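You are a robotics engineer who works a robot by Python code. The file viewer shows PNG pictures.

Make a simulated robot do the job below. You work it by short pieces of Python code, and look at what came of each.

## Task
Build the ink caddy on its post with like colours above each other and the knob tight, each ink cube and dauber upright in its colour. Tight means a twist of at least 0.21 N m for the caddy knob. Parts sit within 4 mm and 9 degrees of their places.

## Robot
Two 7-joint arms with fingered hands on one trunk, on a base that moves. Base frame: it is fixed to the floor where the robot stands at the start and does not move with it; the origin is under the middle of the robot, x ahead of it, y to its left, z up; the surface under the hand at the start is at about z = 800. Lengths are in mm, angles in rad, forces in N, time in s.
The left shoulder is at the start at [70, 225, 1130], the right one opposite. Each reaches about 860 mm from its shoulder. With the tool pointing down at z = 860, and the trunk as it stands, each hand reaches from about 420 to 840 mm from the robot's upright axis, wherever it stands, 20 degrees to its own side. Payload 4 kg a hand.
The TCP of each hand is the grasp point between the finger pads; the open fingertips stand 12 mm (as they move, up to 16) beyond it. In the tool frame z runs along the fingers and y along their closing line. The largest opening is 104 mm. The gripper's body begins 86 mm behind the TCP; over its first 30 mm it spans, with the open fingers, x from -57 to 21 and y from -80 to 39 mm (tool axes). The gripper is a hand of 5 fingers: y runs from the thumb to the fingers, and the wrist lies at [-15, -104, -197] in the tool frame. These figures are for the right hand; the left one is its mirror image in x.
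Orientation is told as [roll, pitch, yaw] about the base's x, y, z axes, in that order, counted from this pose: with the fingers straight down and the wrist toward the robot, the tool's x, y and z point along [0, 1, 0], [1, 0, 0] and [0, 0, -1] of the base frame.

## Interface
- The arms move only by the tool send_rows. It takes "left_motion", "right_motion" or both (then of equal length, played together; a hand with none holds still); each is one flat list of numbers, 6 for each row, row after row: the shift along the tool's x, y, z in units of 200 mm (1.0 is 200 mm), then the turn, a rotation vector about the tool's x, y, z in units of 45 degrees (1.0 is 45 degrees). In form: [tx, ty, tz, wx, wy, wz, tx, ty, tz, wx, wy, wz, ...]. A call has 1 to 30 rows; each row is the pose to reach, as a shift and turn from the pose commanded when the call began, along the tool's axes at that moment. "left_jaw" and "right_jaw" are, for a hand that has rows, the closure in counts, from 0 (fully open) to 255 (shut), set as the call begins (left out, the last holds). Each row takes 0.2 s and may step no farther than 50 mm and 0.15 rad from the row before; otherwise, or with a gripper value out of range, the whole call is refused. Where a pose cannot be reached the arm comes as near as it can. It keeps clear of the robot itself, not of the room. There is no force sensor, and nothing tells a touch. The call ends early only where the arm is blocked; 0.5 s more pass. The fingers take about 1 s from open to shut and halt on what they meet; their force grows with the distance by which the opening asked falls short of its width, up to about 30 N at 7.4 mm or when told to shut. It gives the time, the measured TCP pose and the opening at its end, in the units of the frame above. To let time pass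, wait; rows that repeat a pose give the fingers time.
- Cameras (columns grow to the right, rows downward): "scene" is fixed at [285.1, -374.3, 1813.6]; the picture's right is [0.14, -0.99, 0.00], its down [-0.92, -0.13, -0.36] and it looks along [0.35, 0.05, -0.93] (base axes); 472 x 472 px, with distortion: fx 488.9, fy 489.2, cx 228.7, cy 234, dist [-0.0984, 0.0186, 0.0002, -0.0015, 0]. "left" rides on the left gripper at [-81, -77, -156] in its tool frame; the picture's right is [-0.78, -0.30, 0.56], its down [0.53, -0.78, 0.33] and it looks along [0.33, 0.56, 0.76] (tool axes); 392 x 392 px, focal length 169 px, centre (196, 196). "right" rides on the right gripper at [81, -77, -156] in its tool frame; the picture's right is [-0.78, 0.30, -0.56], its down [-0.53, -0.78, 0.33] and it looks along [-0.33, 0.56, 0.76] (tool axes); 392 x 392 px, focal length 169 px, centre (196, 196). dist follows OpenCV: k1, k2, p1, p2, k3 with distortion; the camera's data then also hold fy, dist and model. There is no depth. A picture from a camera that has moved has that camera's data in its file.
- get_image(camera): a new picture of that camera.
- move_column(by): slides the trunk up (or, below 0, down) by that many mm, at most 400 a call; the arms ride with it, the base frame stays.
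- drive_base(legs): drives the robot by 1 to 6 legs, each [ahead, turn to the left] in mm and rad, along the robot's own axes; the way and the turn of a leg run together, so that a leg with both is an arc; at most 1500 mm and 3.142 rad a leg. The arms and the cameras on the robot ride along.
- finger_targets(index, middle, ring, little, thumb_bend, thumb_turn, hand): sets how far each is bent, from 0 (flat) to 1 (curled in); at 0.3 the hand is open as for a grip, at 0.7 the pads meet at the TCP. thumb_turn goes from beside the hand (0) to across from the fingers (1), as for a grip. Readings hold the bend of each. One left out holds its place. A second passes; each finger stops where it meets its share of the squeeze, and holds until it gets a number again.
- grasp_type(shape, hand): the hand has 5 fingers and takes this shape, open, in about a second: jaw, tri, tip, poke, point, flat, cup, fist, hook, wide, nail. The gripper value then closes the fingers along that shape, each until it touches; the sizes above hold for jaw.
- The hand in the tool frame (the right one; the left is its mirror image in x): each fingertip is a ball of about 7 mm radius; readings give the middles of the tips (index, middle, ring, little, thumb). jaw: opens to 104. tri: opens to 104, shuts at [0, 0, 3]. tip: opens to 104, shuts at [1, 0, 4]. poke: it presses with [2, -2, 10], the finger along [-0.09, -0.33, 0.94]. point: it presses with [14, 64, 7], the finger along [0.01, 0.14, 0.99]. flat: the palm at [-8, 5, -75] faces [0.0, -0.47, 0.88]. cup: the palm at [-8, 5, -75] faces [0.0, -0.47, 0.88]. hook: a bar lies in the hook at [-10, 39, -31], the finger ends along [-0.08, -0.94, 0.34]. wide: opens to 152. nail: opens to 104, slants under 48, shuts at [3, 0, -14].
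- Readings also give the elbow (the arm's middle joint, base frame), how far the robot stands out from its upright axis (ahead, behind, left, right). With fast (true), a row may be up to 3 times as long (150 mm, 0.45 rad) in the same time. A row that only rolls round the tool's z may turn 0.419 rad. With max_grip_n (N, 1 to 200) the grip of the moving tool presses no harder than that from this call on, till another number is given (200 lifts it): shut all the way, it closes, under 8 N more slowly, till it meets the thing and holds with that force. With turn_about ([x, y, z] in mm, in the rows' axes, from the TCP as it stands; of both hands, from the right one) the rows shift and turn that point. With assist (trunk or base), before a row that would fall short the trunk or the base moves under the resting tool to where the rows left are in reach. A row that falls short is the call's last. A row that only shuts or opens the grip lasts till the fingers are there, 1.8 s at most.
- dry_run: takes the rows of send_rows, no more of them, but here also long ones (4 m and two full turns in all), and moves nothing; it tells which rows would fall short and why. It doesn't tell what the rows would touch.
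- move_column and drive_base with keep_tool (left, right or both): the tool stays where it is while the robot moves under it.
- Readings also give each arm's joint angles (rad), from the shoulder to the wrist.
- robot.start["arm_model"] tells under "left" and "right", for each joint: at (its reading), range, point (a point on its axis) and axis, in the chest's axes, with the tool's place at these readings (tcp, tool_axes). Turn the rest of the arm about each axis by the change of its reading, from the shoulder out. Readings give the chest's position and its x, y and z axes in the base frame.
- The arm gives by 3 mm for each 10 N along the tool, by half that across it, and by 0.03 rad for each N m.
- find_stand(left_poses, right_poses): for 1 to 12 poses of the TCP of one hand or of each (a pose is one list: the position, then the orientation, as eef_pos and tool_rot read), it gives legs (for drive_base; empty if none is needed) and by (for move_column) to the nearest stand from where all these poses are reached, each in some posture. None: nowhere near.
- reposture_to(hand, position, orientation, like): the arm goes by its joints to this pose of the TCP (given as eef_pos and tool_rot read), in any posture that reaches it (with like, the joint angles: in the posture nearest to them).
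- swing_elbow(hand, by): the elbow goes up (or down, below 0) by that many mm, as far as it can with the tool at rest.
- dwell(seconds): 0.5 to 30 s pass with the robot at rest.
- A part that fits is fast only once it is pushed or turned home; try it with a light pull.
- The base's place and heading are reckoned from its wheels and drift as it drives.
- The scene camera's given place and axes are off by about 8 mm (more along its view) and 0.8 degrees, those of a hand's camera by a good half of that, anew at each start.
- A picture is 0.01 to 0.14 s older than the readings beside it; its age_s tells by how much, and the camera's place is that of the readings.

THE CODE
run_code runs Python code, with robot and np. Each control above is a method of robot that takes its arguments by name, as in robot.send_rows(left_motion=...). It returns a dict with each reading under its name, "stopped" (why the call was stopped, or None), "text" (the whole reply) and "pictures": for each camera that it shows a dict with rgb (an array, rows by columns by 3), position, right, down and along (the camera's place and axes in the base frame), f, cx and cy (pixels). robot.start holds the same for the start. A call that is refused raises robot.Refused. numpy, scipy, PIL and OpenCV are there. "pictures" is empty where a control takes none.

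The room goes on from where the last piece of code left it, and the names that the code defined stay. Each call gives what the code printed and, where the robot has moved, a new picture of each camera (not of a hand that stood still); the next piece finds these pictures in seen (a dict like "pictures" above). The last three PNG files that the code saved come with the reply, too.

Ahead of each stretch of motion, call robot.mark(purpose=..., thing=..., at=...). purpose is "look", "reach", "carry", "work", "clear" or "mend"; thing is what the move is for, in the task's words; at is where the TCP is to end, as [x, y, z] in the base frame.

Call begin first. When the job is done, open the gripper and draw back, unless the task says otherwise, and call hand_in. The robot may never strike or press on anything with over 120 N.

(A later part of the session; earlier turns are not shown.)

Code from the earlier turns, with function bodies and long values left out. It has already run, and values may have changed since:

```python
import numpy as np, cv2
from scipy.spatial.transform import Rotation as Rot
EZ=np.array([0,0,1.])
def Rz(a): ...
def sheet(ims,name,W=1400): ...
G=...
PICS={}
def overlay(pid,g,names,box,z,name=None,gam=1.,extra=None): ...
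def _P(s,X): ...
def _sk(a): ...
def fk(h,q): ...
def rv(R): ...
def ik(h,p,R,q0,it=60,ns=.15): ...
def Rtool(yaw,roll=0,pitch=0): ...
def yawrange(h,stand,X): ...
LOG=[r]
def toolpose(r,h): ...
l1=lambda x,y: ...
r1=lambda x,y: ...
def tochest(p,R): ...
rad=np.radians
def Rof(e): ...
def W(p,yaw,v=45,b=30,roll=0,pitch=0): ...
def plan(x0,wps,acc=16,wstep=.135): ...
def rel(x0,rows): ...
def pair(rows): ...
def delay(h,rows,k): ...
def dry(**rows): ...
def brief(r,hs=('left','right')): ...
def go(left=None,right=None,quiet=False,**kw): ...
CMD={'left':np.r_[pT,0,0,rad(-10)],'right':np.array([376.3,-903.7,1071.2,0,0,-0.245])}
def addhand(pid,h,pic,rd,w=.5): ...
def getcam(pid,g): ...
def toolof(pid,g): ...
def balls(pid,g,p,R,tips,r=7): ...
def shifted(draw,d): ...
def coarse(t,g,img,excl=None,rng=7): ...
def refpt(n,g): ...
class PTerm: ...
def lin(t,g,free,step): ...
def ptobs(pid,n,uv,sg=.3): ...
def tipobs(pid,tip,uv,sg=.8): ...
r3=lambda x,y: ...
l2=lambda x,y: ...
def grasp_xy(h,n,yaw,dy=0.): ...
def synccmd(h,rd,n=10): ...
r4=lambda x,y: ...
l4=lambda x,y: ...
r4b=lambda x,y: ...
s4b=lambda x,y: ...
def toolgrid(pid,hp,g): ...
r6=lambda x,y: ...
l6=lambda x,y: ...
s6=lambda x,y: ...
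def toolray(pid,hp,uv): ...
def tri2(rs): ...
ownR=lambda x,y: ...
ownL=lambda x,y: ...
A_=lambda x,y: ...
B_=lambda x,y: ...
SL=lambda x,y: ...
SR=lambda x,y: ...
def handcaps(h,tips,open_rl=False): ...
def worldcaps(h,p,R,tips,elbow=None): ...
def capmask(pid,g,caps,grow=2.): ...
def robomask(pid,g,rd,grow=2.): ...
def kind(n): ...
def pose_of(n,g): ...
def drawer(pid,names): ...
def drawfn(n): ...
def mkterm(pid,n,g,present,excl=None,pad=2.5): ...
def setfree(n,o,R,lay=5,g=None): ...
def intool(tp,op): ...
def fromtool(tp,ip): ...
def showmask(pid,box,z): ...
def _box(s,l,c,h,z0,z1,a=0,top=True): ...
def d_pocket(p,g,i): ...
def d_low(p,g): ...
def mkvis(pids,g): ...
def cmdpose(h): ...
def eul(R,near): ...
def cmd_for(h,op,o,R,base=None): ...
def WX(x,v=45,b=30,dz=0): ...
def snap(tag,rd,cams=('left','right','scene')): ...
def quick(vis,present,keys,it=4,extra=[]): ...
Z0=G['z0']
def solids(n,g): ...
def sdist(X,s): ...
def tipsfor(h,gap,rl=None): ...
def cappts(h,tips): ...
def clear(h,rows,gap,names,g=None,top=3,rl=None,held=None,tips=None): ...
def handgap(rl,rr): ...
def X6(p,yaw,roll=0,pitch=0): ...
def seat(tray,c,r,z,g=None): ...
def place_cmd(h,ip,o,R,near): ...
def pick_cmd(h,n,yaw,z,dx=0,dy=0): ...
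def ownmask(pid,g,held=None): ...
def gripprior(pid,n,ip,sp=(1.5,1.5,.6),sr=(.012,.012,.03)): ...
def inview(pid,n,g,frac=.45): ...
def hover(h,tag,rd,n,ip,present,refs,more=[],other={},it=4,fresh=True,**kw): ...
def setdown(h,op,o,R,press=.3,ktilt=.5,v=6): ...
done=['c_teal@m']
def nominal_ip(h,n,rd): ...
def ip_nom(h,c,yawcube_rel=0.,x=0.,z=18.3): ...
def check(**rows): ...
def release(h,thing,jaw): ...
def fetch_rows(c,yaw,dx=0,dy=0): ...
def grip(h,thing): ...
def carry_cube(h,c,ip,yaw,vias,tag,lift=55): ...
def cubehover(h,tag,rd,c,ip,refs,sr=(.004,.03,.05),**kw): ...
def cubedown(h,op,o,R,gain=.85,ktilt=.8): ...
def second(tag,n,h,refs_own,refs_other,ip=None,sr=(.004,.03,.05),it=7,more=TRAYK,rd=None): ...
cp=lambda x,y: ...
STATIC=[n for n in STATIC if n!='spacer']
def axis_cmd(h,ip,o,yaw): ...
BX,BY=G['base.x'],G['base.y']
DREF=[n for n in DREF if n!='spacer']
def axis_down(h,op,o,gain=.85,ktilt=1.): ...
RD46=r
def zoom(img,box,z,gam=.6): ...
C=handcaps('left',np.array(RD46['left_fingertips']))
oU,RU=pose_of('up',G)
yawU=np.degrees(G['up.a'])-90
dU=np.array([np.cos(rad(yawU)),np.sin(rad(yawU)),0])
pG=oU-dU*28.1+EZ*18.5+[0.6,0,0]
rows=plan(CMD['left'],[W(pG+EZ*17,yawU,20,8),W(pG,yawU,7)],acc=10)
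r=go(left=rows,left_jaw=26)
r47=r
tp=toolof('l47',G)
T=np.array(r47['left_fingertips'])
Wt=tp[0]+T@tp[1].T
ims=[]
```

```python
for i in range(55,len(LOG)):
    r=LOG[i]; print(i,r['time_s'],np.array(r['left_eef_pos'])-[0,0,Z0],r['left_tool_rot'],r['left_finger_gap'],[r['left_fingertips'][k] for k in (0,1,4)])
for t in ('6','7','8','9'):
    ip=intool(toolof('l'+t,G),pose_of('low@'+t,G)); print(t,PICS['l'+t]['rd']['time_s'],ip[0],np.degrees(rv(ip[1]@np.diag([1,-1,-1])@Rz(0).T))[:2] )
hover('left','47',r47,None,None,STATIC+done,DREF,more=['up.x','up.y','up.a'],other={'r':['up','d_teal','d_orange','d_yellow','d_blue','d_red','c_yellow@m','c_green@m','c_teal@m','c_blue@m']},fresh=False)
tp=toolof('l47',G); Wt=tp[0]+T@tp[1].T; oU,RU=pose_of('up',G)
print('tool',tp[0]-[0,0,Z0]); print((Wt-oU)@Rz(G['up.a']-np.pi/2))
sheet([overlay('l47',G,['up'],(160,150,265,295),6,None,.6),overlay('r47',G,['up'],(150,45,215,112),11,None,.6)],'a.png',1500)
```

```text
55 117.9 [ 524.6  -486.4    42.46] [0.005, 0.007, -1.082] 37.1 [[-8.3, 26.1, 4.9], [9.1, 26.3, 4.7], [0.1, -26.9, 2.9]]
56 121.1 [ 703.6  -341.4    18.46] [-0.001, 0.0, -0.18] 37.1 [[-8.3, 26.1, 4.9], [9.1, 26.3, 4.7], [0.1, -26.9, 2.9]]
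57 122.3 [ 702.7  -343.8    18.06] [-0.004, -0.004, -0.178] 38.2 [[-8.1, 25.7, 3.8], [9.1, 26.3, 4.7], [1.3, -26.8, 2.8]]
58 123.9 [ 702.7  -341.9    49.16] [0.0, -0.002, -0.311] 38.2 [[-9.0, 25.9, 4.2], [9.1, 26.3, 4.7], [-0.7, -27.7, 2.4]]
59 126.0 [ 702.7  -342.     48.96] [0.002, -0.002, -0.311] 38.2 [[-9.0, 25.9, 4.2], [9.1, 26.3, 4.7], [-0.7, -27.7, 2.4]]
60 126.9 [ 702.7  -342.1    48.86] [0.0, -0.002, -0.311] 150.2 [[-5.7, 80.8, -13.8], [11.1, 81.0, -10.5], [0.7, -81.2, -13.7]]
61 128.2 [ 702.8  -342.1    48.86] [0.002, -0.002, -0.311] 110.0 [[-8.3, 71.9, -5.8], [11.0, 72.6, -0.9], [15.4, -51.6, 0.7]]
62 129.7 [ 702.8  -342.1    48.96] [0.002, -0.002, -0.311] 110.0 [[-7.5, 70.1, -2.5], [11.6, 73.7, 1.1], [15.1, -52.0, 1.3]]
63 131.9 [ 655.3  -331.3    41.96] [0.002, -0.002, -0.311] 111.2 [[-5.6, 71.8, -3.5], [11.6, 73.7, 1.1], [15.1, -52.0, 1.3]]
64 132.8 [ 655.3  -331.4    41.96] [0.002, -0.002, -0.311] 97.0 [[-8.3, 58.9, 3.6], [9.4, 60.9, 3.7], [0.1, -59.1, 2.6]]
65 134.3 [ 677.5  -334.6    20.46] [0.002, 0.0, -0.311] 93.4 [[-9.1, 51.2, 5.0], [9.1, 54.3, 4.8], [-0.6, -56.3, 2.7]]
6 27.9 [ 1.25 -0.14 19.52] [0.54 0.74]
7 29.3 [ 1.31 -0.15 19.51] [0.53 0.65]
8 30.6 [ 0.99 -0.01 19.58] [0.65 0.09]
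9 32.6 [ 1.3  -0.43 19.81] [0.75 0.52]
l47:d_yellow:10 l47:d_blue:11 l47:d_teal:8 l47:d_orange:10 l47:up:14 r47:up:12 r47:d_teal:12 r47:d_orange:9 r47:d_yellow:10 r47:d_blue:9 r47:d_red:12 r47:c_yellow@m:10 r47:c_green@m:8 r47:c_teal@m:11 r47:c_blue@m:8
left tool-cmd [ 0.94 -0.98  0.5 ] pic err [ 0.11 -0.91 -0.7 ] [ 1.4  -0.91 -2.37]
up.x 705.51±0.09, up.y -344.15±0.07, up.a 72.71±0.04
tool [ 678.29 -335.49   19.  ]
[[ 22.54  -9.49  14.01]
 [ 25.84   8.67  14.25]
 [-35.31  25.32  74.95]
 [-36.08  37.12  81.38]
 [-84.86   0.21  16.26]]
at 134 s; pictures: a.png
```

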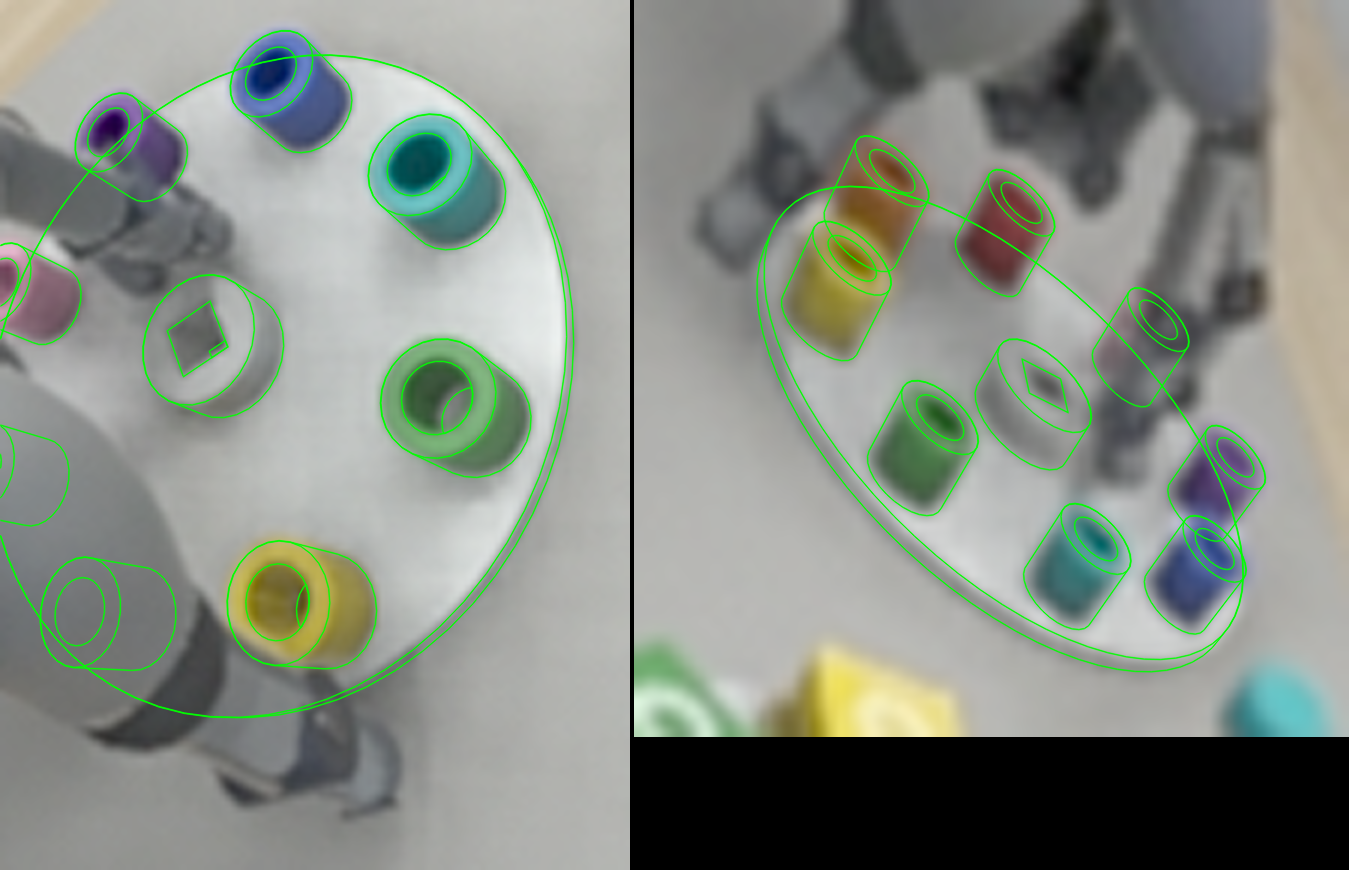

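```python
yawU=np.degrees(G['up.a'])-90; dU=np.array([np.cos(rad(yawU)),np.sin(rad(yawU)),0])
x=CMD['left'].copy(); x[:3]+=dU*1.8+[0,0,-4.0]; x[5]=rad(yawU)
robot.mark(purpose='reach',thing='upper tray',at=[float(v) for v in x[:3]])
r=go(left=plan(CMD['left'],[WX(x,3)],acc=6))
print('z over mat',r['left_eef_pos'][2]-Z0)
```

```text
t 135.2 stopped: None chest z 1131.5
  left [680.3, -335.4, 824.6] err [ 1.24 -0.35  2.66] rot err mrad [  2. -13.  -2.] gap 93.1 bend [0.33, 0.35, 0.95, 0.96, 0.35, 0.98] 
     tips [[-9.1, 51.2, 5.0], [9.3, 52.8, 3.8], [-0.1, -54.4, 2.6]] q [1.292, 0.796, -1.597, 2.005, 0.66, -1.234, 1.319]
z over mat 17.164675396596294
at 135 s; pictures: scene
```

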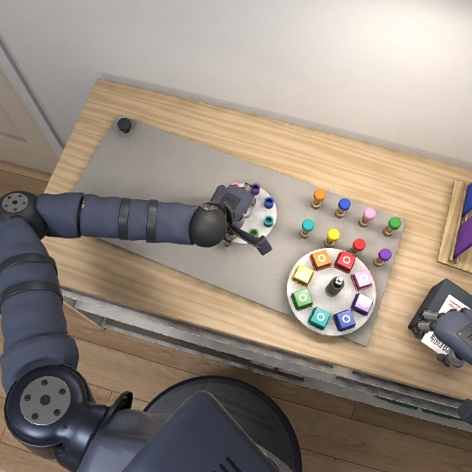

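```python
robot.mark(purpose='reach',thing='upper tray',at=[float(v) for v in CMD['left'][:3]])
r=go(left=CMD['left'][None].copy(),left_jaw=255,max_grip_n=14)
snap('48',r,('left','right'))
hover('left','48',r,None,None,STATIC+done,DREF,more=['up.x','up.y','up.a'],other={'r':['up','d_teal','d_orange','d_yellow','d_blue','d_red','c_yellow@m','c_green@m','c_teal@m','c_blue@m']},fresh=False)
tp=toolof('l48',G); T=np.array(r['left_fingertips']); Wt=tp[0]+T@tp[1].T; oU,RU=pose_of('up',G)
print('tool',tp[0]-[0,0,Z0]); print((Wt-oU)@Rz(G['up.a']-np.pi/2))
ipU=intool(tp,(oU,RU)); print(ipU)
sheet([overlay('l48',G,['up'],(160,150,265,295),6,None,.6),overlay('r48',G,['up'],(150,45,215,112),11,None,.6)],'a.png',1500)
```

```text
t 136.1 stopped: None chest z 1131.4
  left [680.6, -335.4, 823.3] err [ 1.54 -0.35  1.36] rot err mrad [  2. -14.  -2.] gap 84.7 bend [0.34, 0.4, 0.95, 0.96, 0.39, 0.98] 
     tips [[-7.4, 51.2, 5.3], [9.6, 45.4, 2.8], [-0.4, -50.2, 3.3]] q [1.292, 0.796, -1.597, 2.004, 0.658, -1.232, 1.321]
l48 camera-reading [ 0.61 -1.09  0.99] [-0.72  2.37  0.64]
r48 camera-reading [ 1.03  0.24 -0.88] [-2.05 -0.4  -3.99]
l48:d_yellow:12 l48:d_blue:12 l48:d_teal:9 l48:d_orange:10 l48:up:13 r48:up:12 r48:d_teal:12 r48:d_orange:10 r48:d_yellow:11 r48:d_blue:10 r48:d_red:14 r48:c_yellow@m:11 r48:c_green@m:9 r48:c_teal@m:12 r48:c_blue@m:10
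left tool-cmd [ 1.83 -0.8   2.26] pic err [-0.11  0.08  0.34] [ 0.77 -0.9  -1.44]
up.x 705.38±0.09, up.y -344.14±0.06, up.a 72.92±0.04
tool [ 680.9  -335.85   16.76]
[[ 25.37  -7.02  12.14]
 [ 19.66  10.02  14.6 ]
 [-32.91  25.85  71.53]
 [-34.33  37.64  79.03]
 [-75.99   0.68  12.78]]
(array([-0.59, 25.61, 17.11]), array([[ 1.  , -0.01,  0.  ],
       [-0.01, -1.  ,  0.01],
       [ 0.  , -0.01, -1.  ]]))
at 136 s; pictures: scene, left, a.png
```

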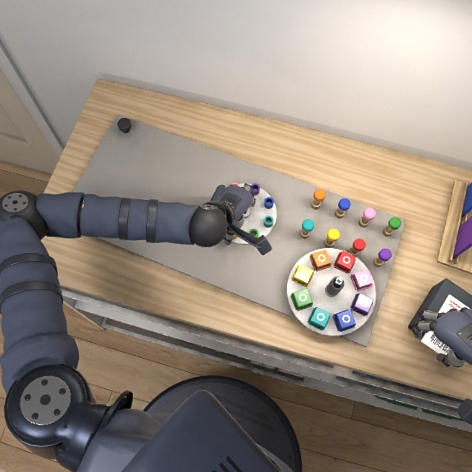

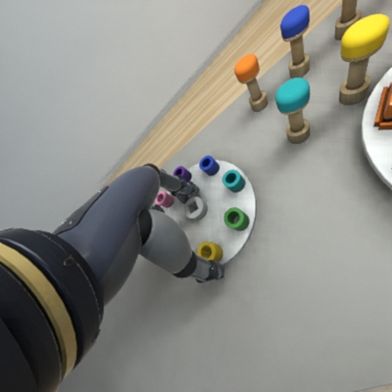

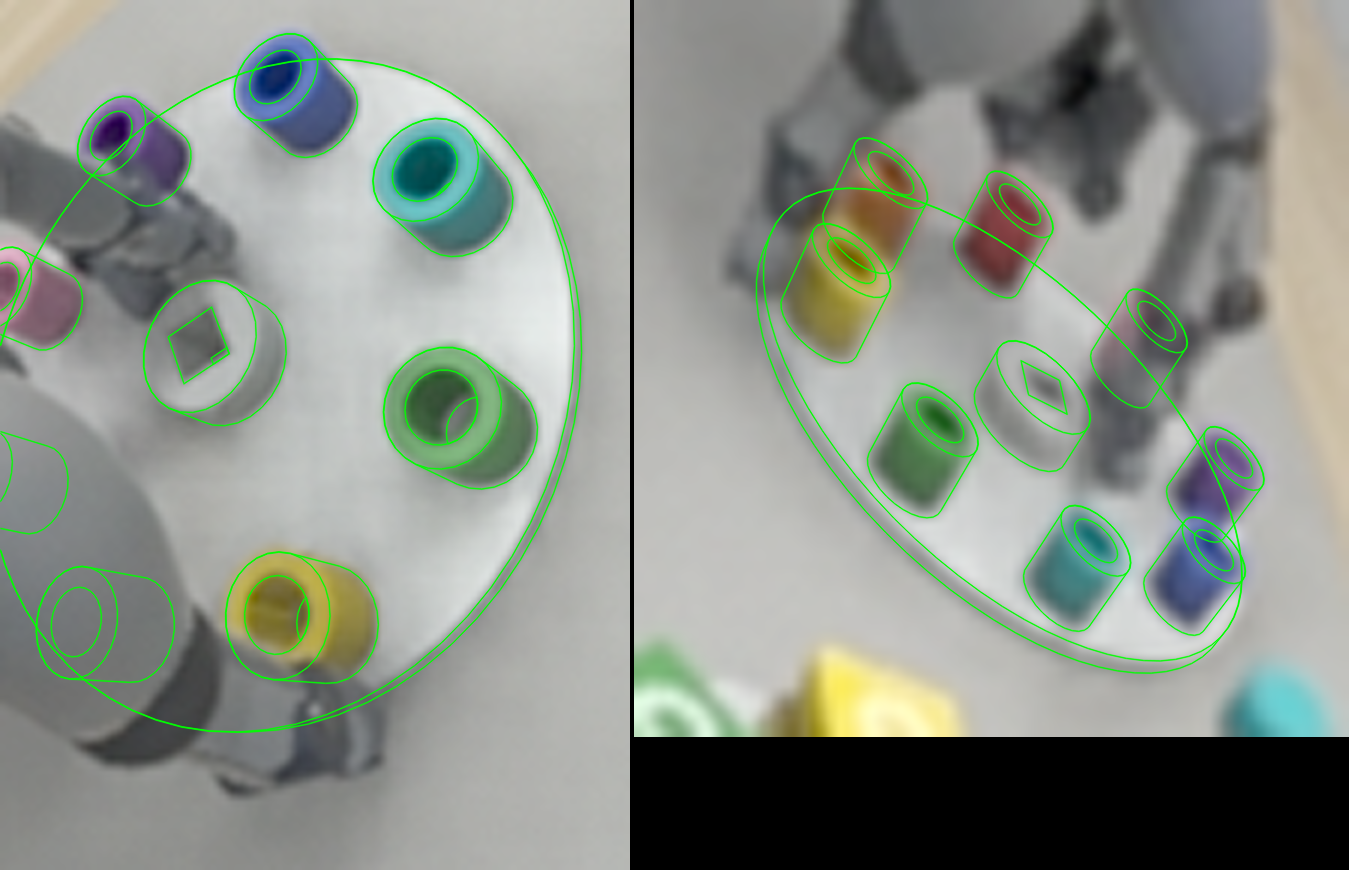

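```python
x=CMD['left'].copy()
rows=np.array([x+[0,0,dz,0,0,0] for dz in (1.0,1.8,2.3,2.8,4,7,11,13)])
robot.mark(purpose='carry',thing='upper tray',at=[float(v) for v in rows[-1][:3]])
r=go(left=rows)
for L in (STATIC,DREF):
    if 'up' in L: L.remove('up')
OTH=['d_teal','d_orange','d_yellow','d_blue','d_red','c_yellow@m','c_green@m','c_teal@m','c_blue@m']
op,ipU2=hover('left','49',r,'up',ipU,STATIC+done,DREF,other={'r':['held']+OTH},sp=(2,2,3),sr=(.05,.05,.05),it=6)
print(op[0]-[0,0,Z0]); tp=toolof('l49',G); T=np.array(r['left_fingertips']); print(((tp[0]+T@tp[1].T-op[0])@op[1]@Rz(-np.pi/2))[[0,1,4]])
sheet([overlay('l49',G,['up@49'],(160,150,265,295),6,None,.6),overlay('r49',G,['up@49'],(150,40,215,107),11,None,.6)],'a.png',1500)
```

```text
t 138.2 stopped: None chest z 1131.4
  left [678.6, -334.9, 836.1] err [-0.46  0.15  1.16] rot err mrad [ 1. -1. -1.] gap 79.7 bend [0.36, 0.42, 1.0, 1.0, 0.42, 0.99] 
     tips [[-8.7, 47.9, 5.2], [9.8, 43.0, 4.6], [0.1, -43.8, 2.7]] q [1.311, 0.796, -1.581, 2.014, 0.698, -1.257, 1.306]
l49 camera-reading [ 1.59  0.34 -0.72] [-0.48  0.53  2.04]
r49 camera-reading [ 0.97  0.22 -0.82] [-0.86 -1.51 -0.99]
l49:d_yellow:11 l49:d_blue:13 l49:d_teal:9 l49:d_orange:10 l49:up@49:26 r49:up@49:12 r49:d_teal:14 r49:d_orange:9 r49:d_yellow:10 r49:d_blue:10 r49:d_red:17 r49:c_yellow@m:12 r49:c_green@m:9 r49:c_teal@m:12 r49:c_blue@m:9
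left tool-cmd [ 1.35 -1.41 -0.44] pic err [ 0.96 -1.7  -1.26] [-0.33 -1.61 -2.92]
  held in tool [-2.03 27.23 16.73] turned in grip (deg) [ 0.1  -0.97  0.02] tilt [-0.79  1.02]
[ 705.82 -346.56   10.39]
[[ 20.45  -7.03  11.72]
 [ 15.65  11.49  12.6 ]
 [-71.22   2.33  12.99]]
at 138 s; pictures: scene, left, a.png
```

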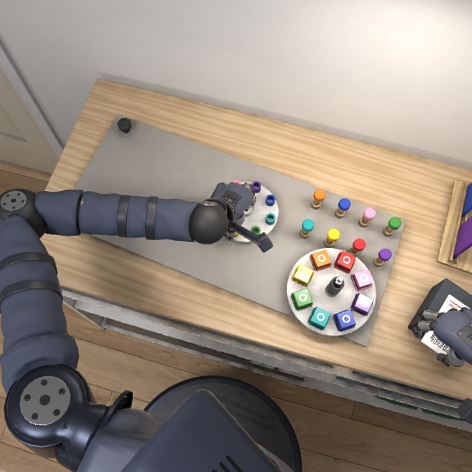

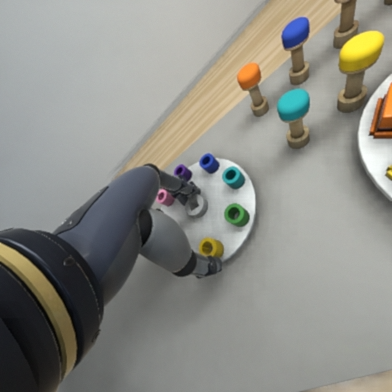

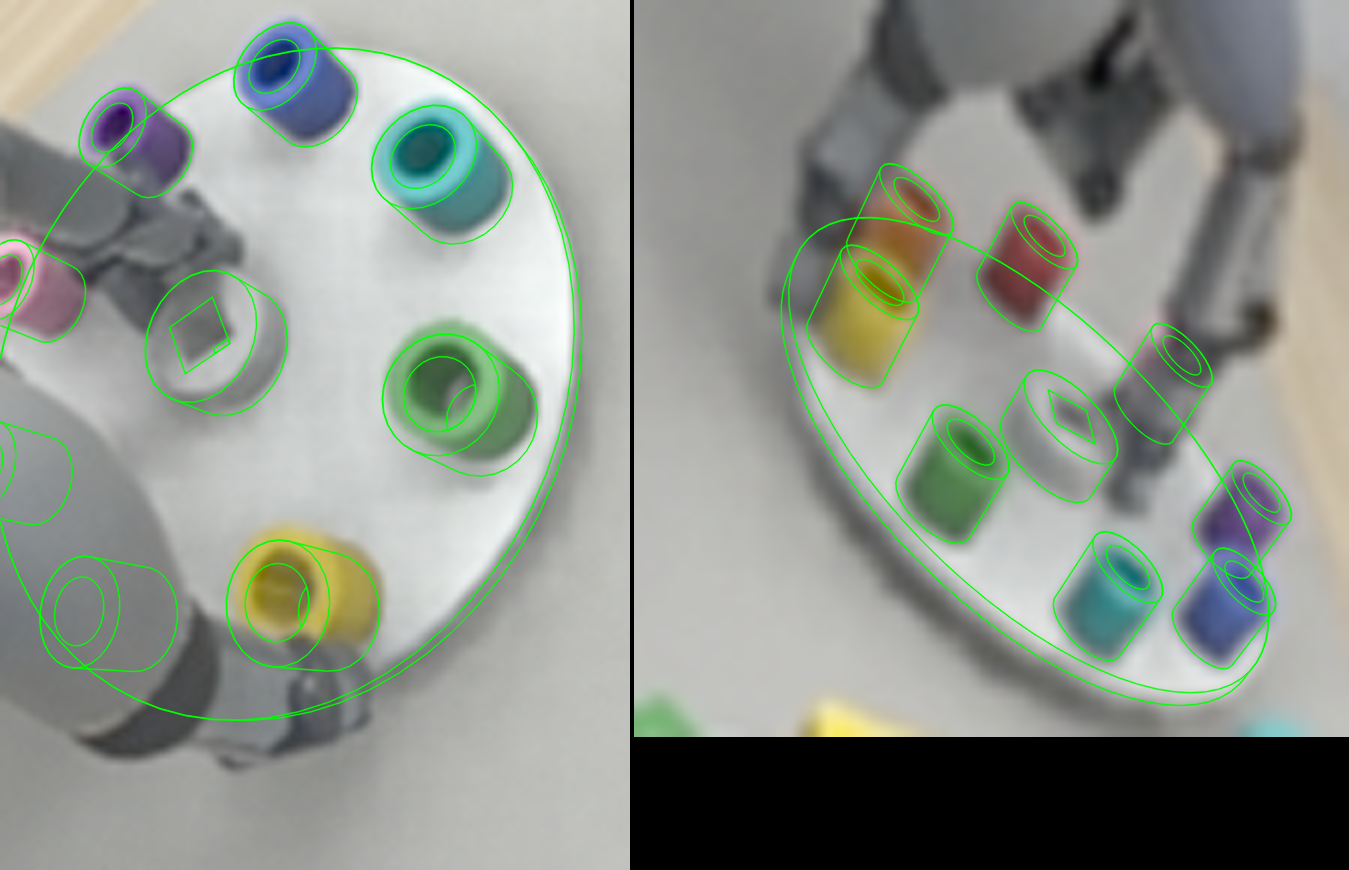

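```python
r49=r
ip0=(ipU2[0]+[0,1.5,0],ipU2[1])
for k in range(2):
    op,ip0=hover('left','49b',r49,'up',ip0,STATIC+done,DREF,other={'r':['held']+OTH},sp=(3,3,3),sr=(.05,.05,.05),it=8,fresh=(k==0))
print(op[0]-[0,0,Z0],np.degrees(G['up@49b.a'])); tp=toolof('l49b',G); print(((tp[0]+T@tp[1].T-op[0])@op[1]@Rz(-np.pi/2))[[0,1,4]])
sheet([overlay('l49b',G,['up@49b'],(160,150,265,295),6,None,.6),overlay('r49b',G,['up@49b'],(150,40,215,107),11,None,.6)],'a.png',1500)
```

```text
l49b camera-reading [ 1.59  0.34 -0.72] [-0.48  0.53  2.04]
r49b camera-reading [ 0.97  0.22 -0.82] [-0.86 -1.51 -0.99]
l49b:d_yellow:10 l49b:d_blue:13 l49b:d_teal:8 l49b:d_orange:10 l49b:up@49b:22 r49b:up@49b:10 r49b:d_teal:13 r49b:d_orange:9 r49b:d_yellow:10 r49b:d_blue:10 r49b:d_red:17 r49b:c_yellow@m:11 r49b:c_green@m:9 r49b:c_teal@m:11 r49b:c_blue@m:9
left tool-cmd [ 0.98 -0.97  0.2 ] pic err [ 0.6  -1.26 -0.62] [ 0.42 -0.79 -2.91]
  held in tool [-2.24 28.85 18.09] turned in grip (deg) [ 0.44  0.82 -0.87] tilt [0.16 1.23]
l49b:d_yellow:10 l49b:d_blue:13 l49b:d_teal:9 l49b:d_orange:10 l49b:up@49b:22 r49b:up@49b:10 r49b:d_teal:14 r49b:d_orange:9 r49b:d_yellow:10 r49b:d_blue:9 r49b:d_red:16 r49b:c_yellow@m:11 r49b:c_green@m:8 r49b:c_teal@m:11 r49b:c_blue@m:8
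left tool-cmd [ 1.12 -1.14  0.12] pic err [ 0.74 -1.42 -0.71] [ 1.12 -1.76 -2.93]
  held in tool [-2.29 28.87 18.16] turned in grip (deg) [ 0.01 -0.13  0.01] tilt [0.08 1.22]
[ 707.08 -347.01    9.51] 73.76328211577562
[[ 18.59  -6.91  13.34]
 [ 14.07  11.69  13.97]
 [-72.93   3.85  13.81]]
at 138 s; pictures: a.png
```

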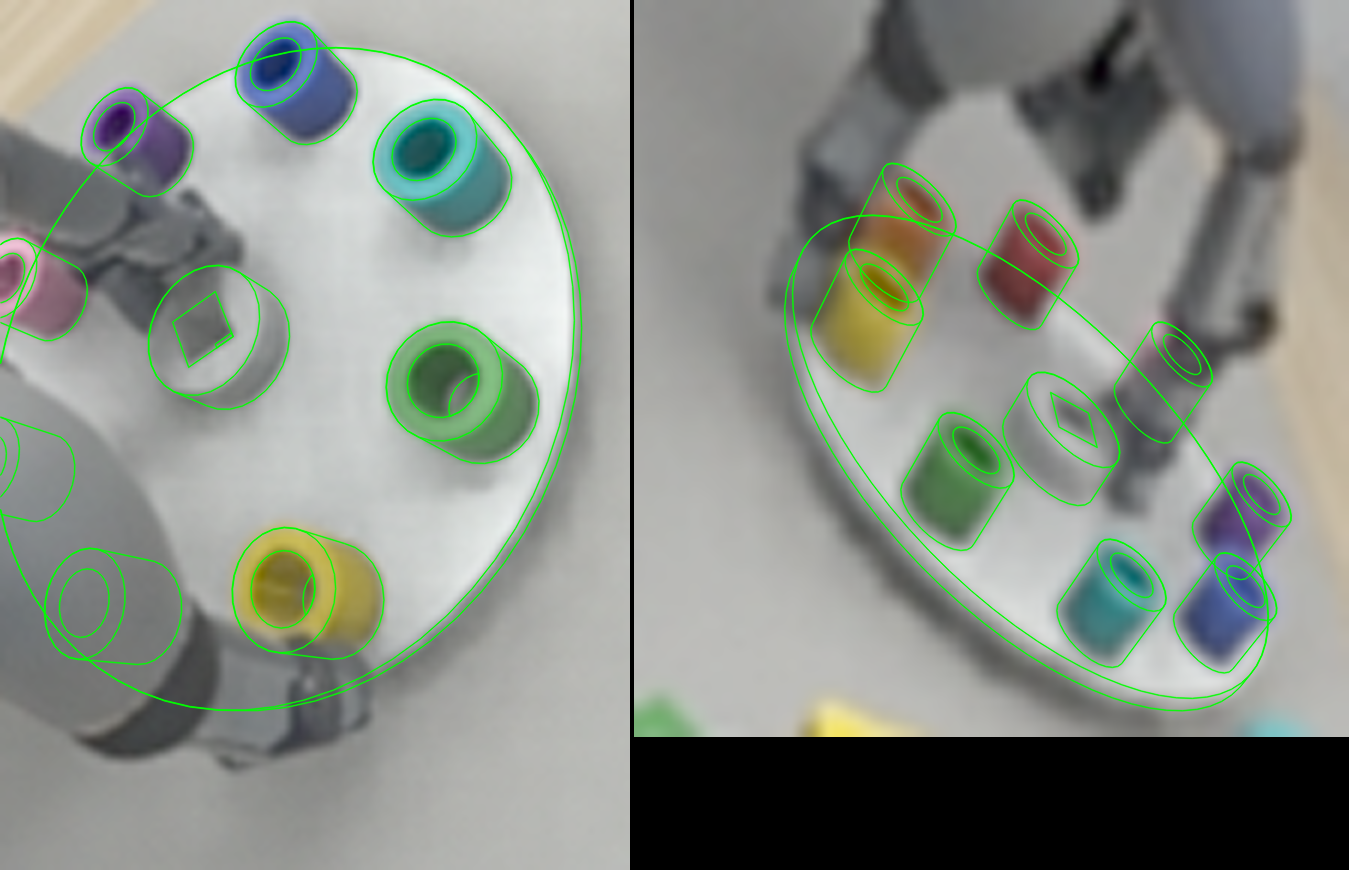

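```python
ipU=ip0; opU=op
AP=-18.4
xa=cmd_for('left',opU,np.array([648,-372,Z0+32.]),Rz(rad(AP)))
xe=cmd_for('left',opU,np.array([BX,BY,Z0+121.]),Rz(rad(AP)))
print(xa,np.degrees(xa[3:]),xe)
rows=plan(CMD['left'],[WX(xa,40)],acc=8)
print(len(rows),dry(left=np.r_[rows,plan(xa,[WX(xe)])])[:200])
def disc(ip,R=72.3): 
    a=np.linspace(0,2*np.pi,48,endpoint=False); return ip[0]+np.c_[R*np.cos(a),R*np.sin(a),0*a]@ip[1].T
print(clear('left',rows,80,STATIC+done,held=disc(ipU)))
robot.mark(purpose='carry',thing='upper tray',at=[float(v) for v in xe[:3]])
r=go(left=rows)
for k in range(2):
    op,ip1=hover('left','50',r,'up',ipU if k==0 else ip1,STATIC+done,DREF+[n for n in done if n[:2]=='c_'],other={'r':['held']+OTH},sp=(3,3,3),sr=(.05,.05,.05),it=6,fresh=(k==0))
print(op[0]-[0,0,Z0],np.degrees(G['up@50.a'])); tp=toolof('l50',G); T=np.array(r['left_fingertips']); print(((tp[0]+T@tp[1].T-op[0])@op[1]@Rz(-np.pi/2))[[0,1,4]])
sheet([overlay('l50',G,['up@50'],(160,150,265,295),6,None,.6),overlay('r50',G,['up@50'],(120,20,215,117),8,None,.6)],'a.png',1500)
```

```text
[ 661.05 -344.08  856.8     0.01   -0.02   -1.91] [   0.29   -1.19 -109.46] [ 565.49 -517.59  945.8     0.01   -0.02   -1.91]
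19 every row is in reach
left fingertips at the last pose, as now bent (base frame): [[541.0, -560.0, 941.0], [560.0, -561.0, 943.0], [591.0, -519.0, 1010.0], [603.0, -523.0, 1016.0], [580.0, -476.0, 942
d_teal/held:29.6 low@m/held:37.0 c_yellow@m/held:45.3
t 142.3 stopped: None chest z 1127.7
  left [661.6, -344.2, 855.7] err [ 0.55 -0.12 -1.1 ] rot err mrad [-0. -0.  2.] gap 79.0 bend [0.36, 0.43, 1.0, 1.0, 0.42, 0.99] 
     tips [[-7.2, 47.9, 5.4], [8.9, 41.4, 4.0], [0.1, -43.8, 2.7]] q [1.389, 0.789, -1.543, 1.587, 2.004, -1.072, -1.037]
l50 camera-reading [0.55 1.61 1.02] [ 0.89  3.07 -0.62]
r50 camera-reading [ 1.05  0.32 -0.84] [-0.91 -1.4  -0.97]
l50:d_green:14 l50:d_purple:13 l50:d_red:18 l50:d_yellow:10 l50:c_teal@m:10 l50:c_blue@m:9 l50:c_yellow@m:12 l50:c_orange@m:10 l50:c_red@m:10 l50:c_purple@m:8 l50:c_pink@m:11 l50:c_green@m:9 l50:up@50:25 r50:up@50:13 r50:d_teal:13 r50:d_orange:10 r50:d_yellow:11 r50:d_blue:10 r50:d_red:16 r50:c_yellow@m:13 r50:c_green@m:9 r50:c_teal@m:12 r50:c_blue@m:10
left tool-cmd [1.7  1.46 0.75] pic err [0.74 0.8  1.28] [ 0.35  0.06 -0.73]
  held in tool [-2.08 28.87 19.32] turned in grip (deg) [-0.04  0.77  0.16] tilt [-0.1  -0.53]
l50:d_green:14 l50:d_purple:13 l50:d_red:17 l50:d_yellow:10 l50:c_teal@m:10 l50:c_blue@m:9 l50:c_yellow@m:13 l50:c_orange@m:10 l50:c_red@m:10 l50:c_purple@m:7 l50:c_pink@m:11 l50:c_green@m:9 l50:up@50:24 r50:up@50:13 r50:d_teal:13 r50:d_orange:10 r50:d_yellow:11 r50:d_blue:10 r50:d_red:16 r50:c_yellow@m:13 r50:c_green@m:9 r50:c_teal@m:12 r50:c_blue@m:10
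left tool-cmd [1.74 1.41 0.69] pic err [0.78 0.76 1.22] [ 0.12 -0.05 -0.91]
  held in tool [-2.16 28.81 19.34] turned in grip (deg) [-0.03 -0.12  0.01] tilt [-0.1  -0.41]
[ 651.12 -369.52   31.32] -18.30670976278979
[[ 18.68  -5.34  14.37]
 [ 12.46  10.89  15.56]
 [-72.9    3.69  15.05]]
at 142 s; pictures: scene, left, a.png
```

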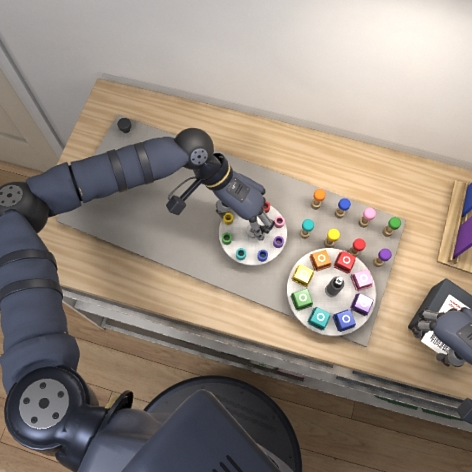

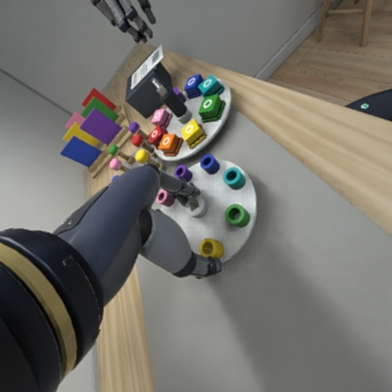

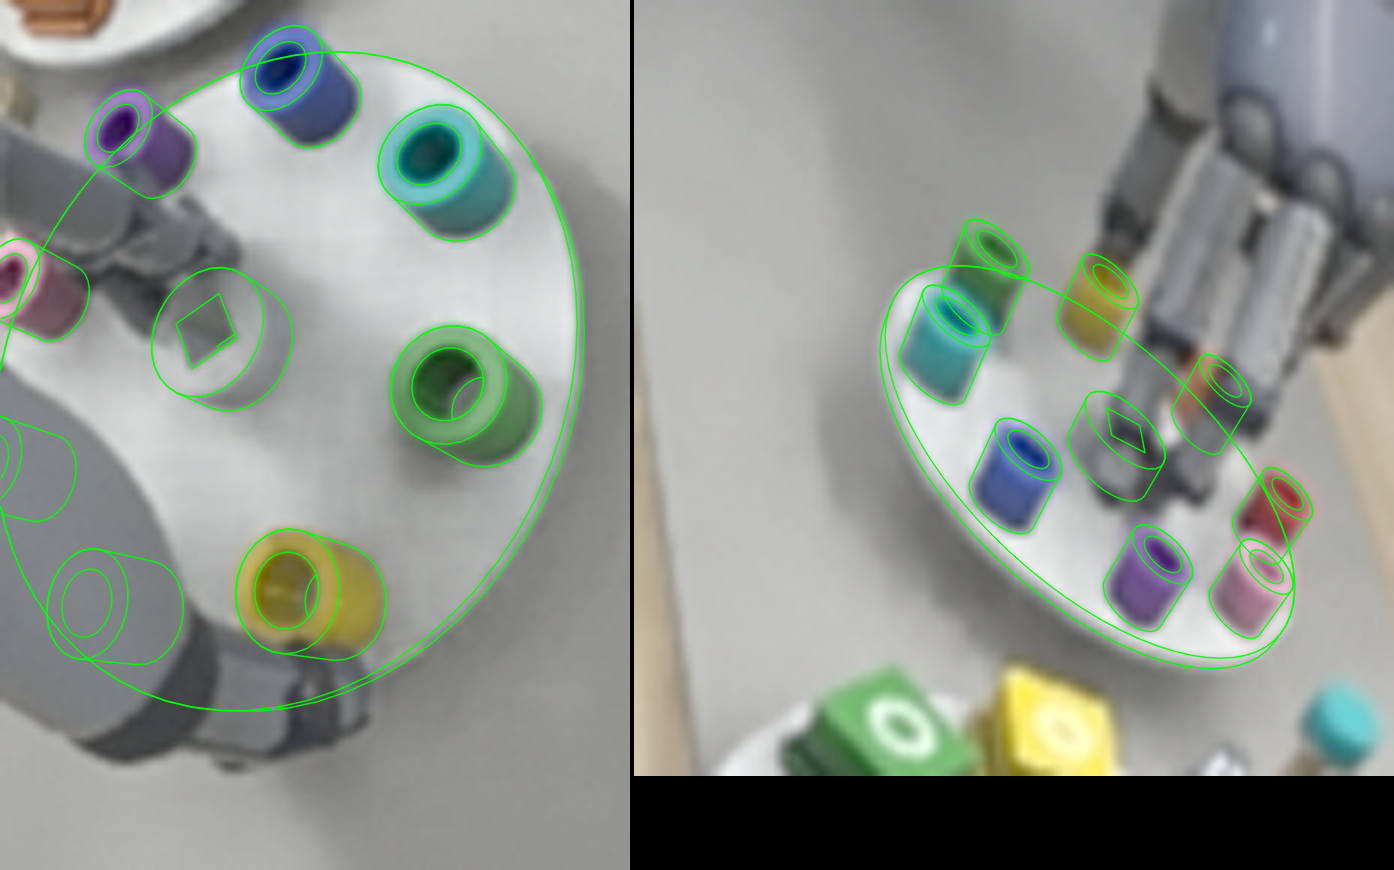

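```python
x=cmd_for('left',op,np.array([op[0][0],op[0][1],Z0-0.6]),Rz(G['up@50.a']))
rows=plan(CMD['left'],[WX(x+[0,0,5,0,0,0],16,4),WX(x,4)],acc=14)
print(len(rows))
robot.mark(purpose='mend',thing='upper tray',at=[float(v) for v in x[:3]])
r=go(left=rows)
for k in range(2):
    op,ip1=hover('left','51',r,'up',ip1,STATIC+done,DREF+[n for n in done if n[:2]=='c_'],other={'r':['held']+OTH},sp=(3,3,3),sr=(.05,.05,.05),it=6,fresh=(k==0))
print(op[0]-[0,0,Z0],np.degrees(G['up@51.a'])); tp=toolof('l51',G); T=np.array(r['left_fingertips']); print(((tp[0]+T@tp[1].T-op[0])@op[1]@Rz(-np.pi/2))[[0,1,4]])
sheet([overlay('l51',G,['up@51'],(160,150,265,295),6,None,.6),overlay('r51',G,['up@51'],(120,30,215,127),8,None,.6)],'a.png',1500)
```

```text
4
t 143.5 stopped: None chest z 1127.8
  left [661.5, -344.4, 825.7] err [ 0.32 -0.29  0.84] rot err mrad [ 6. -1.  1.] gap 79.0 bend [0.36, 0.43, 1.0, 1.0, 0.42, 0.99] 
     tips [[-7.2, 47.9, 5.4], [8.9, 41.4, 4.0], [0.1, -43.8, 2.7]] q [1.33, 0.775, -1.546, 1.56, 1.979, -1.033, -1.072]
l51 camera-reading [1.27 0.94 0.7 ] [ 1.77 -0.75  1.16]
r51 camera-reading [ 0.98  0.23 -0.82] [-0.22 -2.36 -3.88]
l51:d_green:15 l51:d_purple:12 l51:d_pink:15 l51:d_red:19 l51:d_yellow:11 l51:c_teal@m:9 l51:c_blue@m:8 l51:c_yellow@m:13 l51:c_orange@m:11 l51:c_red@m:11 l51:c_purple@m:5 l51:c_pink@m:12 l51:c_green@m:9 l51:up@51:22 r51:up@51:14 r51:d_teal:13 r51:d_orange:9 r51:d_yellow:10 r51:d_blue:10 r51:d_red:15 r51:c_yellow@m:16 r51:c_green@m:9 r51:c_teal@m:12 r51:c_blue@m:9
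left tool-cmd [1.42 0.79 2.18] pic err [0.52 0.69 0.95] [ 0.74  0.17 -0.31]
  held in tool [-2.15 28.89 19.49] turned in grip (deg) [-0.11 -0.61 -0.12] tilt [-0.03  0.2 ]
l51:d_green:15 l51:d_purple:12 l51:d_pink:14 l51:d_red:19 l51:d_yellow:11 l51:c_teal@m:9 l51:c_blue@m:8 l51:c_yellow@m:13 l51:c_orange@m:11 l51:c_red@m:10 l51:c_purple@m:5 l51:c_pink@m:12 l51:c_green@m:9 l51:up@51:22 r51:up@51:14 r51:d_teal:13 r51:d_orange:9 r51:d_yellow:10 r51:d_blue:10 r51:d_red:15 r51:c_yellow@m:16 r51:c_green@m:9 r51:c_teal@m:11 r51:c_blue@m:9
left tool-cmd [1.44 0.75 2.25] pic err [0.54 0.65 1.02] [ 0.76 -0.39 -0.43]
  held in tool [-2.16 28.86 19.45] turned in grip (deg) [ 0.02 -0.   -0.01] tilt [-0.01  0.17]
[ 650.95 -370.28    0.83] -18.17747049860964
[[ 18.65  -5.53  14.39]
 [ 12.45  10.69  15.77]
 [-72.92   3.66  15.3 ]]
at 144 s; pictures: scene, left, a.png
```

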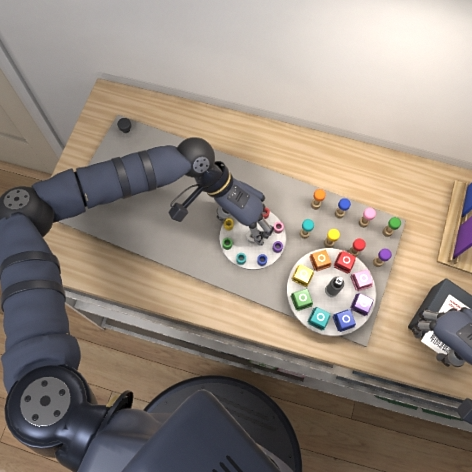

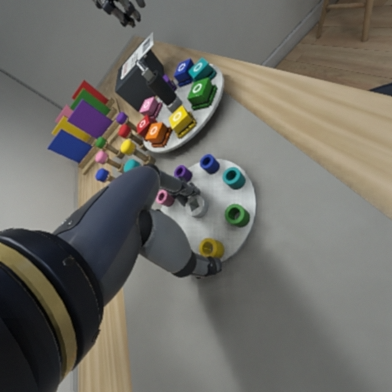

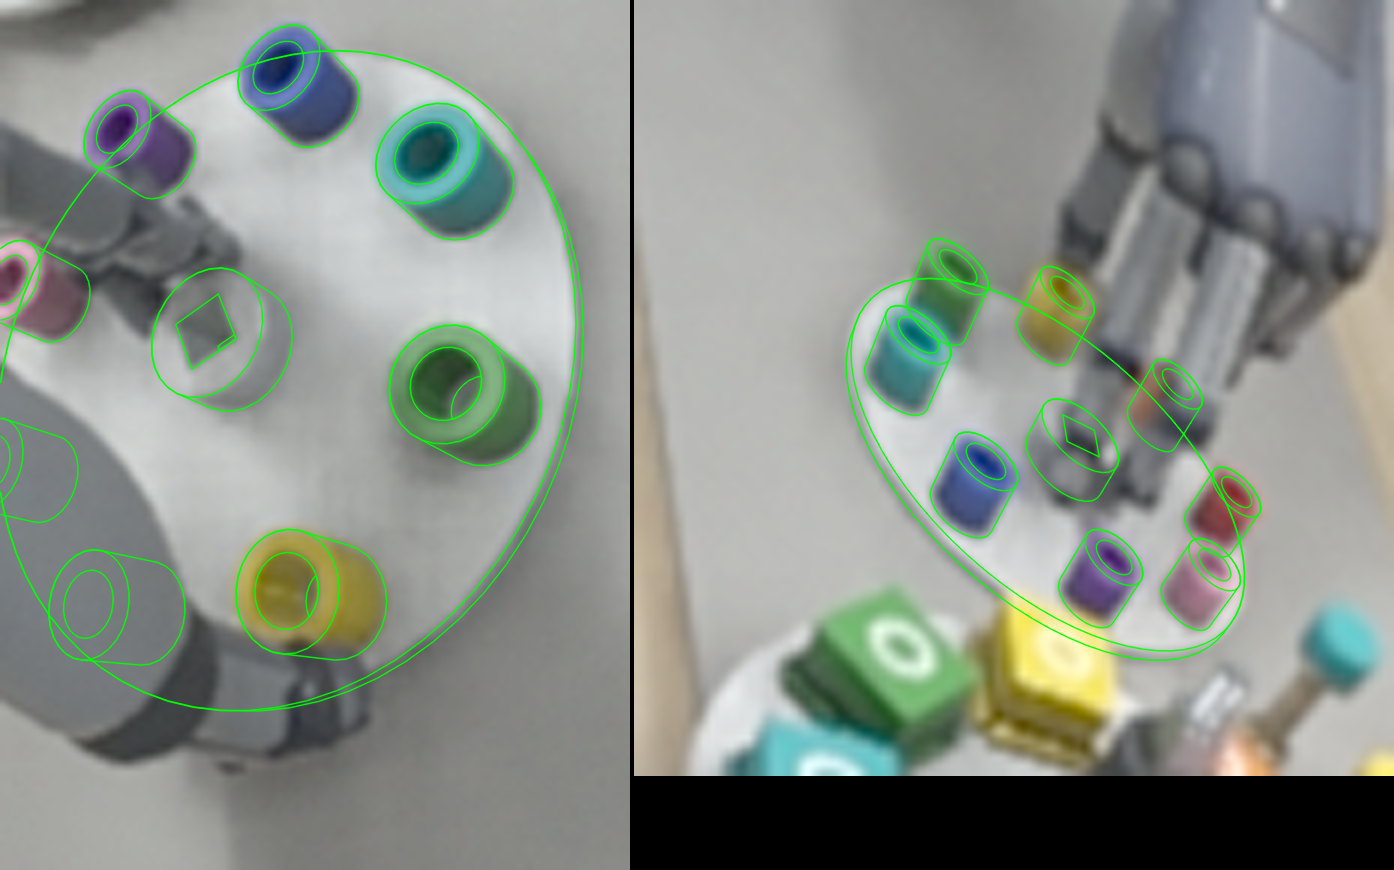

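```python
G['up.x'],G['up.y'],G['up.a']=op[0][0],op[0][1],G['up@51.a']
STATIC.append('up'); DREF.append('up')
pY,_=seat('up','yellow',58.13,19.3); pP,_=seat('up','purple',58.13,19.3); print(pY,pP)
# solids of the tray without the gripped socket
def clr_sock(h,x,gap,skip):
    S=solids('up',G); S=[s[:-1]+('s%d'%i,) for i,s in enumerate(S) if i!=skip+2 and i>0]
    Pt,Rr,Nm=cappts(h,tipsfor(h,gap)); X=x[:3]+Pt@Rof(x[3:]).T
    d=np.array([sdist(X,s)-Rr for s in S]); i,j=np.unravel_index(d.argmin(),d.shape); return round(d[i,j],1),S[i][-1],Nm[j]
for yr in (-18,0,15,27,40,55,72):
    print('right yaw',yr,clr_sock('right',X6(pP,yr),28,6),[ (yl,handgap(X6(pY,yl),X6(pP,yr))) for yl in (-108,-90,-75,-63)])
for yl in (-108,-90,-75,-63): print(yl,clr_sock('left',X6(pY,yl),28,2))
print(clear('right',X6(pP,15),28,[n for n in STATIC+done if n!='up']))
```

```text
[ 669.09 -315.05  826.74] [ 632.82 -425.51  826.74]
right yaw -18 (np.float64(-4.0), 's9', np.str_('i2')) [(-108, (46, 0, 'm1', 'i1')), (-90, (45, 0, 'cam', 'cam')), (-75, (21, 0, 'cam', 'cam')), (-63, (2, 0, 'cam', 'cam'))]
right yaw 0 (np.float64(-1.8), 's9', np.str_('i2')) [(-108, (33, 0, 'm1', 'i1')), (-90, (33, 0, 'm1', 'i1')), (-75, (40, 0, 'm1', 'i1')), (-63, (21, 0, 'cam', 'cam'))]
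right yaw 15 (np.float64(-3.2), 's9', np.str_('m2')) [(-108, (22, 0, 'm1', 'i1')), (-90, (24, 0, 'm1', 'i1')), (-75, (30, 0, 'i1', 'i1')), (-63, (32, 0, 'i1', 'i1'))]
right yaw 27 (np.float64(-3.6), 's9', np.str_('m2')) [(-108, (15, 0, 'm1', 'i1')), (-90, (18, 0, 'm1', 'i1')), (-75, (23, 0, 'i1', 'i1')), (-63, (26, 0, 'i1', 'i1'))]
right yaw 40 (np.float64(-0.5), 's9', np.str_('m2')) [(-108, (9, 0, 'm1', 'i1')), (-90, (17, 0, 'm1', 'i1')), (-75, (19, 0, 'i1', 'i1')), (-63, (23, 0, 'i1', 'i1'))]
right yaw 55 (np.float64(6.7), 's9', np.str_('m2')) [(-108, (8, 0, 'm1', 'm1')), (-90, (10, 0, 'm1', 'm1')), (-75, (16, 0, 'i1', 'm1')), (-63, (18, 0, 'i1', 'm1'))]
right yaw 72 (np.float64(10.2), 's1', np.str_('m2')) [(-108, (-1, 0, 'm1', 'm1')), (-90, (8, 0, 'i1', 'm1')), (-75, (9, 0, 'i1', 'm1')), (-63, (15, 0, 'i1', 'm1'))]
-108 (np.float64(10.1), 's1', np.str_('i2'))
-90 (np.float64(6.0), 's3', np.str_('m2'))
-75 (np.float64(-1.0), 's3', np.str_('m2'))
-63 (np.float64(-3.6), 's3', np.str_('m2'))
d_teal/l1:8.6 low@m/t2:24.5 c_yellow@m/t2:32.2
at 144 s; pictures: none, as the robot has not moved
```

```python
def XT(p,yaw,lean):
    "lean>0: the wrist leans toward the thumb side"
    R=Rtool(rad(yaw))@Rot.from_rotvec([-rad(lean),0,0]).as_matrix(); return np.r_[p,eul(R,rad(yaw))]
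x=XT(pP,55,6); print((Rof(x[3:])@[0,-17,0]), Rof(x[3:])@[0,0,-100], np.cos(rad(55)))
for lean in (0,6):
  for yl,yr in ((-108,72),(-90,54),(-90,90),(-126,54),(-126,90),(-108,54),(-95,59)):
    xl=XT(pY,yl,lean); xr=XT(pP,yr,lean)
    print(lean,yl,yr,handgap(xl,xr),clr_sock('left',xl,28,2)[0],clr_sock('right',xr,28,6)[0],clear('right',xr,28,[n for n in STATIC+done if n!='up'],top=2))
```

```text
[ -9.7  -13.85  -1.78] [-6.   -8.56 99.45] 0.5735764363510462
0 -108 72 (-1, 0, 'm1', 'm1') 10.1 10.2 low@m/t2:16.2 d_teal/l2:17.5
0 -90 54 (10, 0, 'm1', 'm1') 6.0 6.2 d_teal/l2:12.9 low@m/t2:15.2
0 -90 90 (8, 0, 'i1', 'm1') 6.0 5.4 low@m/t2:20.4 d_teal/t1:24.6
0 -126 54 (8, 0, 'm1', 'i1') 5.6 6.2 d_teal/l2:12.9 low@m/t2:15.2
0 -126 90 (-2, 0, 'm1', 'm1') 5.6 5.4 low@m/t2:20.4 d_teal/t1:24.6
0 -108 54 (8, 0, 'm1', 'i1') 10.1 6.2 d_teal/l2:12.9 low@m/t2:15.2
0 -95 59 (6, 0, 'm1', 'm1') 7.5 7.5 d_teal/l2:13.4 low@m/t2:15.1
6 -108 72 (7, 0, 'm1', 'm1') 12.6 12.7 d_teal/l2:13.0 low@m/t2:13.8
6 -90 54 (17, 0, 'm1', 'm1') 7.1 7.3 d_teal/l2:11.0 low@m/t2:12.8
6 -90 90 (14, 0, 'i1', 'm1') 7.1 6.5 low@m/t2:18.5 d_teal/t1:21.6
6 -126 54 (14, 0, 'm1', 'i1') 6.7 7.3 d_teal/l2:11.0 low@m/t2:12.8
6 -126 90 (5, 0, 'm1', 'm1') 6.7 6.5 low@m/t2:18.5 d_teal/t1:21.6
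6 -108 54 (15, 0, 'm1', 'm1') 12.6 7.3 d_teal/l2:11.0 low@m/t2:12.8
6 -95 59 (13, 0, 'm1', 'm1') 9.5 9.7 d_teal/l2:10.7 low@m/t2:12.7
at 144 s; pictures: none, as the robot has not moved
```

```python
pY,_=seat('up','yellow',58.13,18.2); pP,_=seat('up','purple',58.13,18.2)
xl=XT(pY+[-1.2,-.6,-.6],-90,5); xr=XT(pP,54,5)
x0=CMD['left'].copy(); up=x0+[0,0,24,0,0,0]
rA=np.r_[x0[None],plan(x0,[WX(up,14)],acc=14)]
rl=plan(up,[WX(xl,25,8,dz=26),WX(xl,8)],acc=10)
rr=plan(CMD['right'],[W([500,-640,966],46,45,45),W([606,-464,966],54,45,45),WX(xr,35,12,dz=26),WX(xr,8)],acc=14)
print(len(rA),len(rl),len(rr))
rl2=np.r_[np.repeat(up[None],2,0),rl]
NOTUP=[n for n in STATIC+done if n!='up']
print('R',clear('right',rr,32,NOTUP,top=4)); print('L',clear('left',rl,32,NOTUP)); print(handgap(rl2,rr))
old=CMD['left'].copy()
print(dry(left=np.r_[rA[-1:],rl2[1:]],right=rr)[:600])
# the end of the carry
d=np.r_[BX-G['up.x'],BY-G['up.y'],121,0,0,0]
print(robot.dry_run(left_motion=rel(CMD['left'],[xl+[0,0,30,0,0,0],xl+[0,0,121,0,0,0],xl+d,xl+d-[0,0,39,0,0,0]]),right_motion=rel(CMD['right'],[xr+[0,0,140,0,0,0],xr+[0,0,121,0,0,0],xr+d,xr+d-[0,0,39,0,0,0]]))['text'][:600])
```

```text
4 10 15
R d_teal/l2:10.7 low@m/t2:11.1 c_yellow@m/t2:15.0 c_orange@m/t1:31.8
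L d_teal/m1:73.9 low@m/m1:99.9 c_yellow@m/m1:100.8
(15, 14, 'm1', 'm1')
every row is in reach
left fingertips at the last pose, as now bent (base frame): [[660.0, -364.0, 824.0], [677.0, -358.0, 825.0], [693.0, -306.0, 891.0], [705.0, -304.0, 896.0], [668.0, -272.0, 818.0]]
right fingertips at the last pose, as now bent (base frame): [[641.0, -399.0, 824.0], [655.0, -410.0, 824.0], [646.0, -450.0, 879.0], [653.0, -459.0, 886.0], [617.0, -448.0, 820.0]]
every row is in reach
left fingertips at the last pose, as now bent (base frame): [[562.0, -539.0, 905.0], [579.0, -533.0, 907.0], [595.0, -481.0, 973.0], [607.0, -480.0, 978.0], [570.0, -447.0, 900.0]]
right fingertips at the last pose, as now bent (base frame): [[543.0, -574.0, 906.0], [557.0, -585.0, 906.0], [548.0, -625.0, 961.0], [555.0, -634.0, 968.0], [518.0, -624.0, 902.0]]
at 144 s; pictures: scene
```

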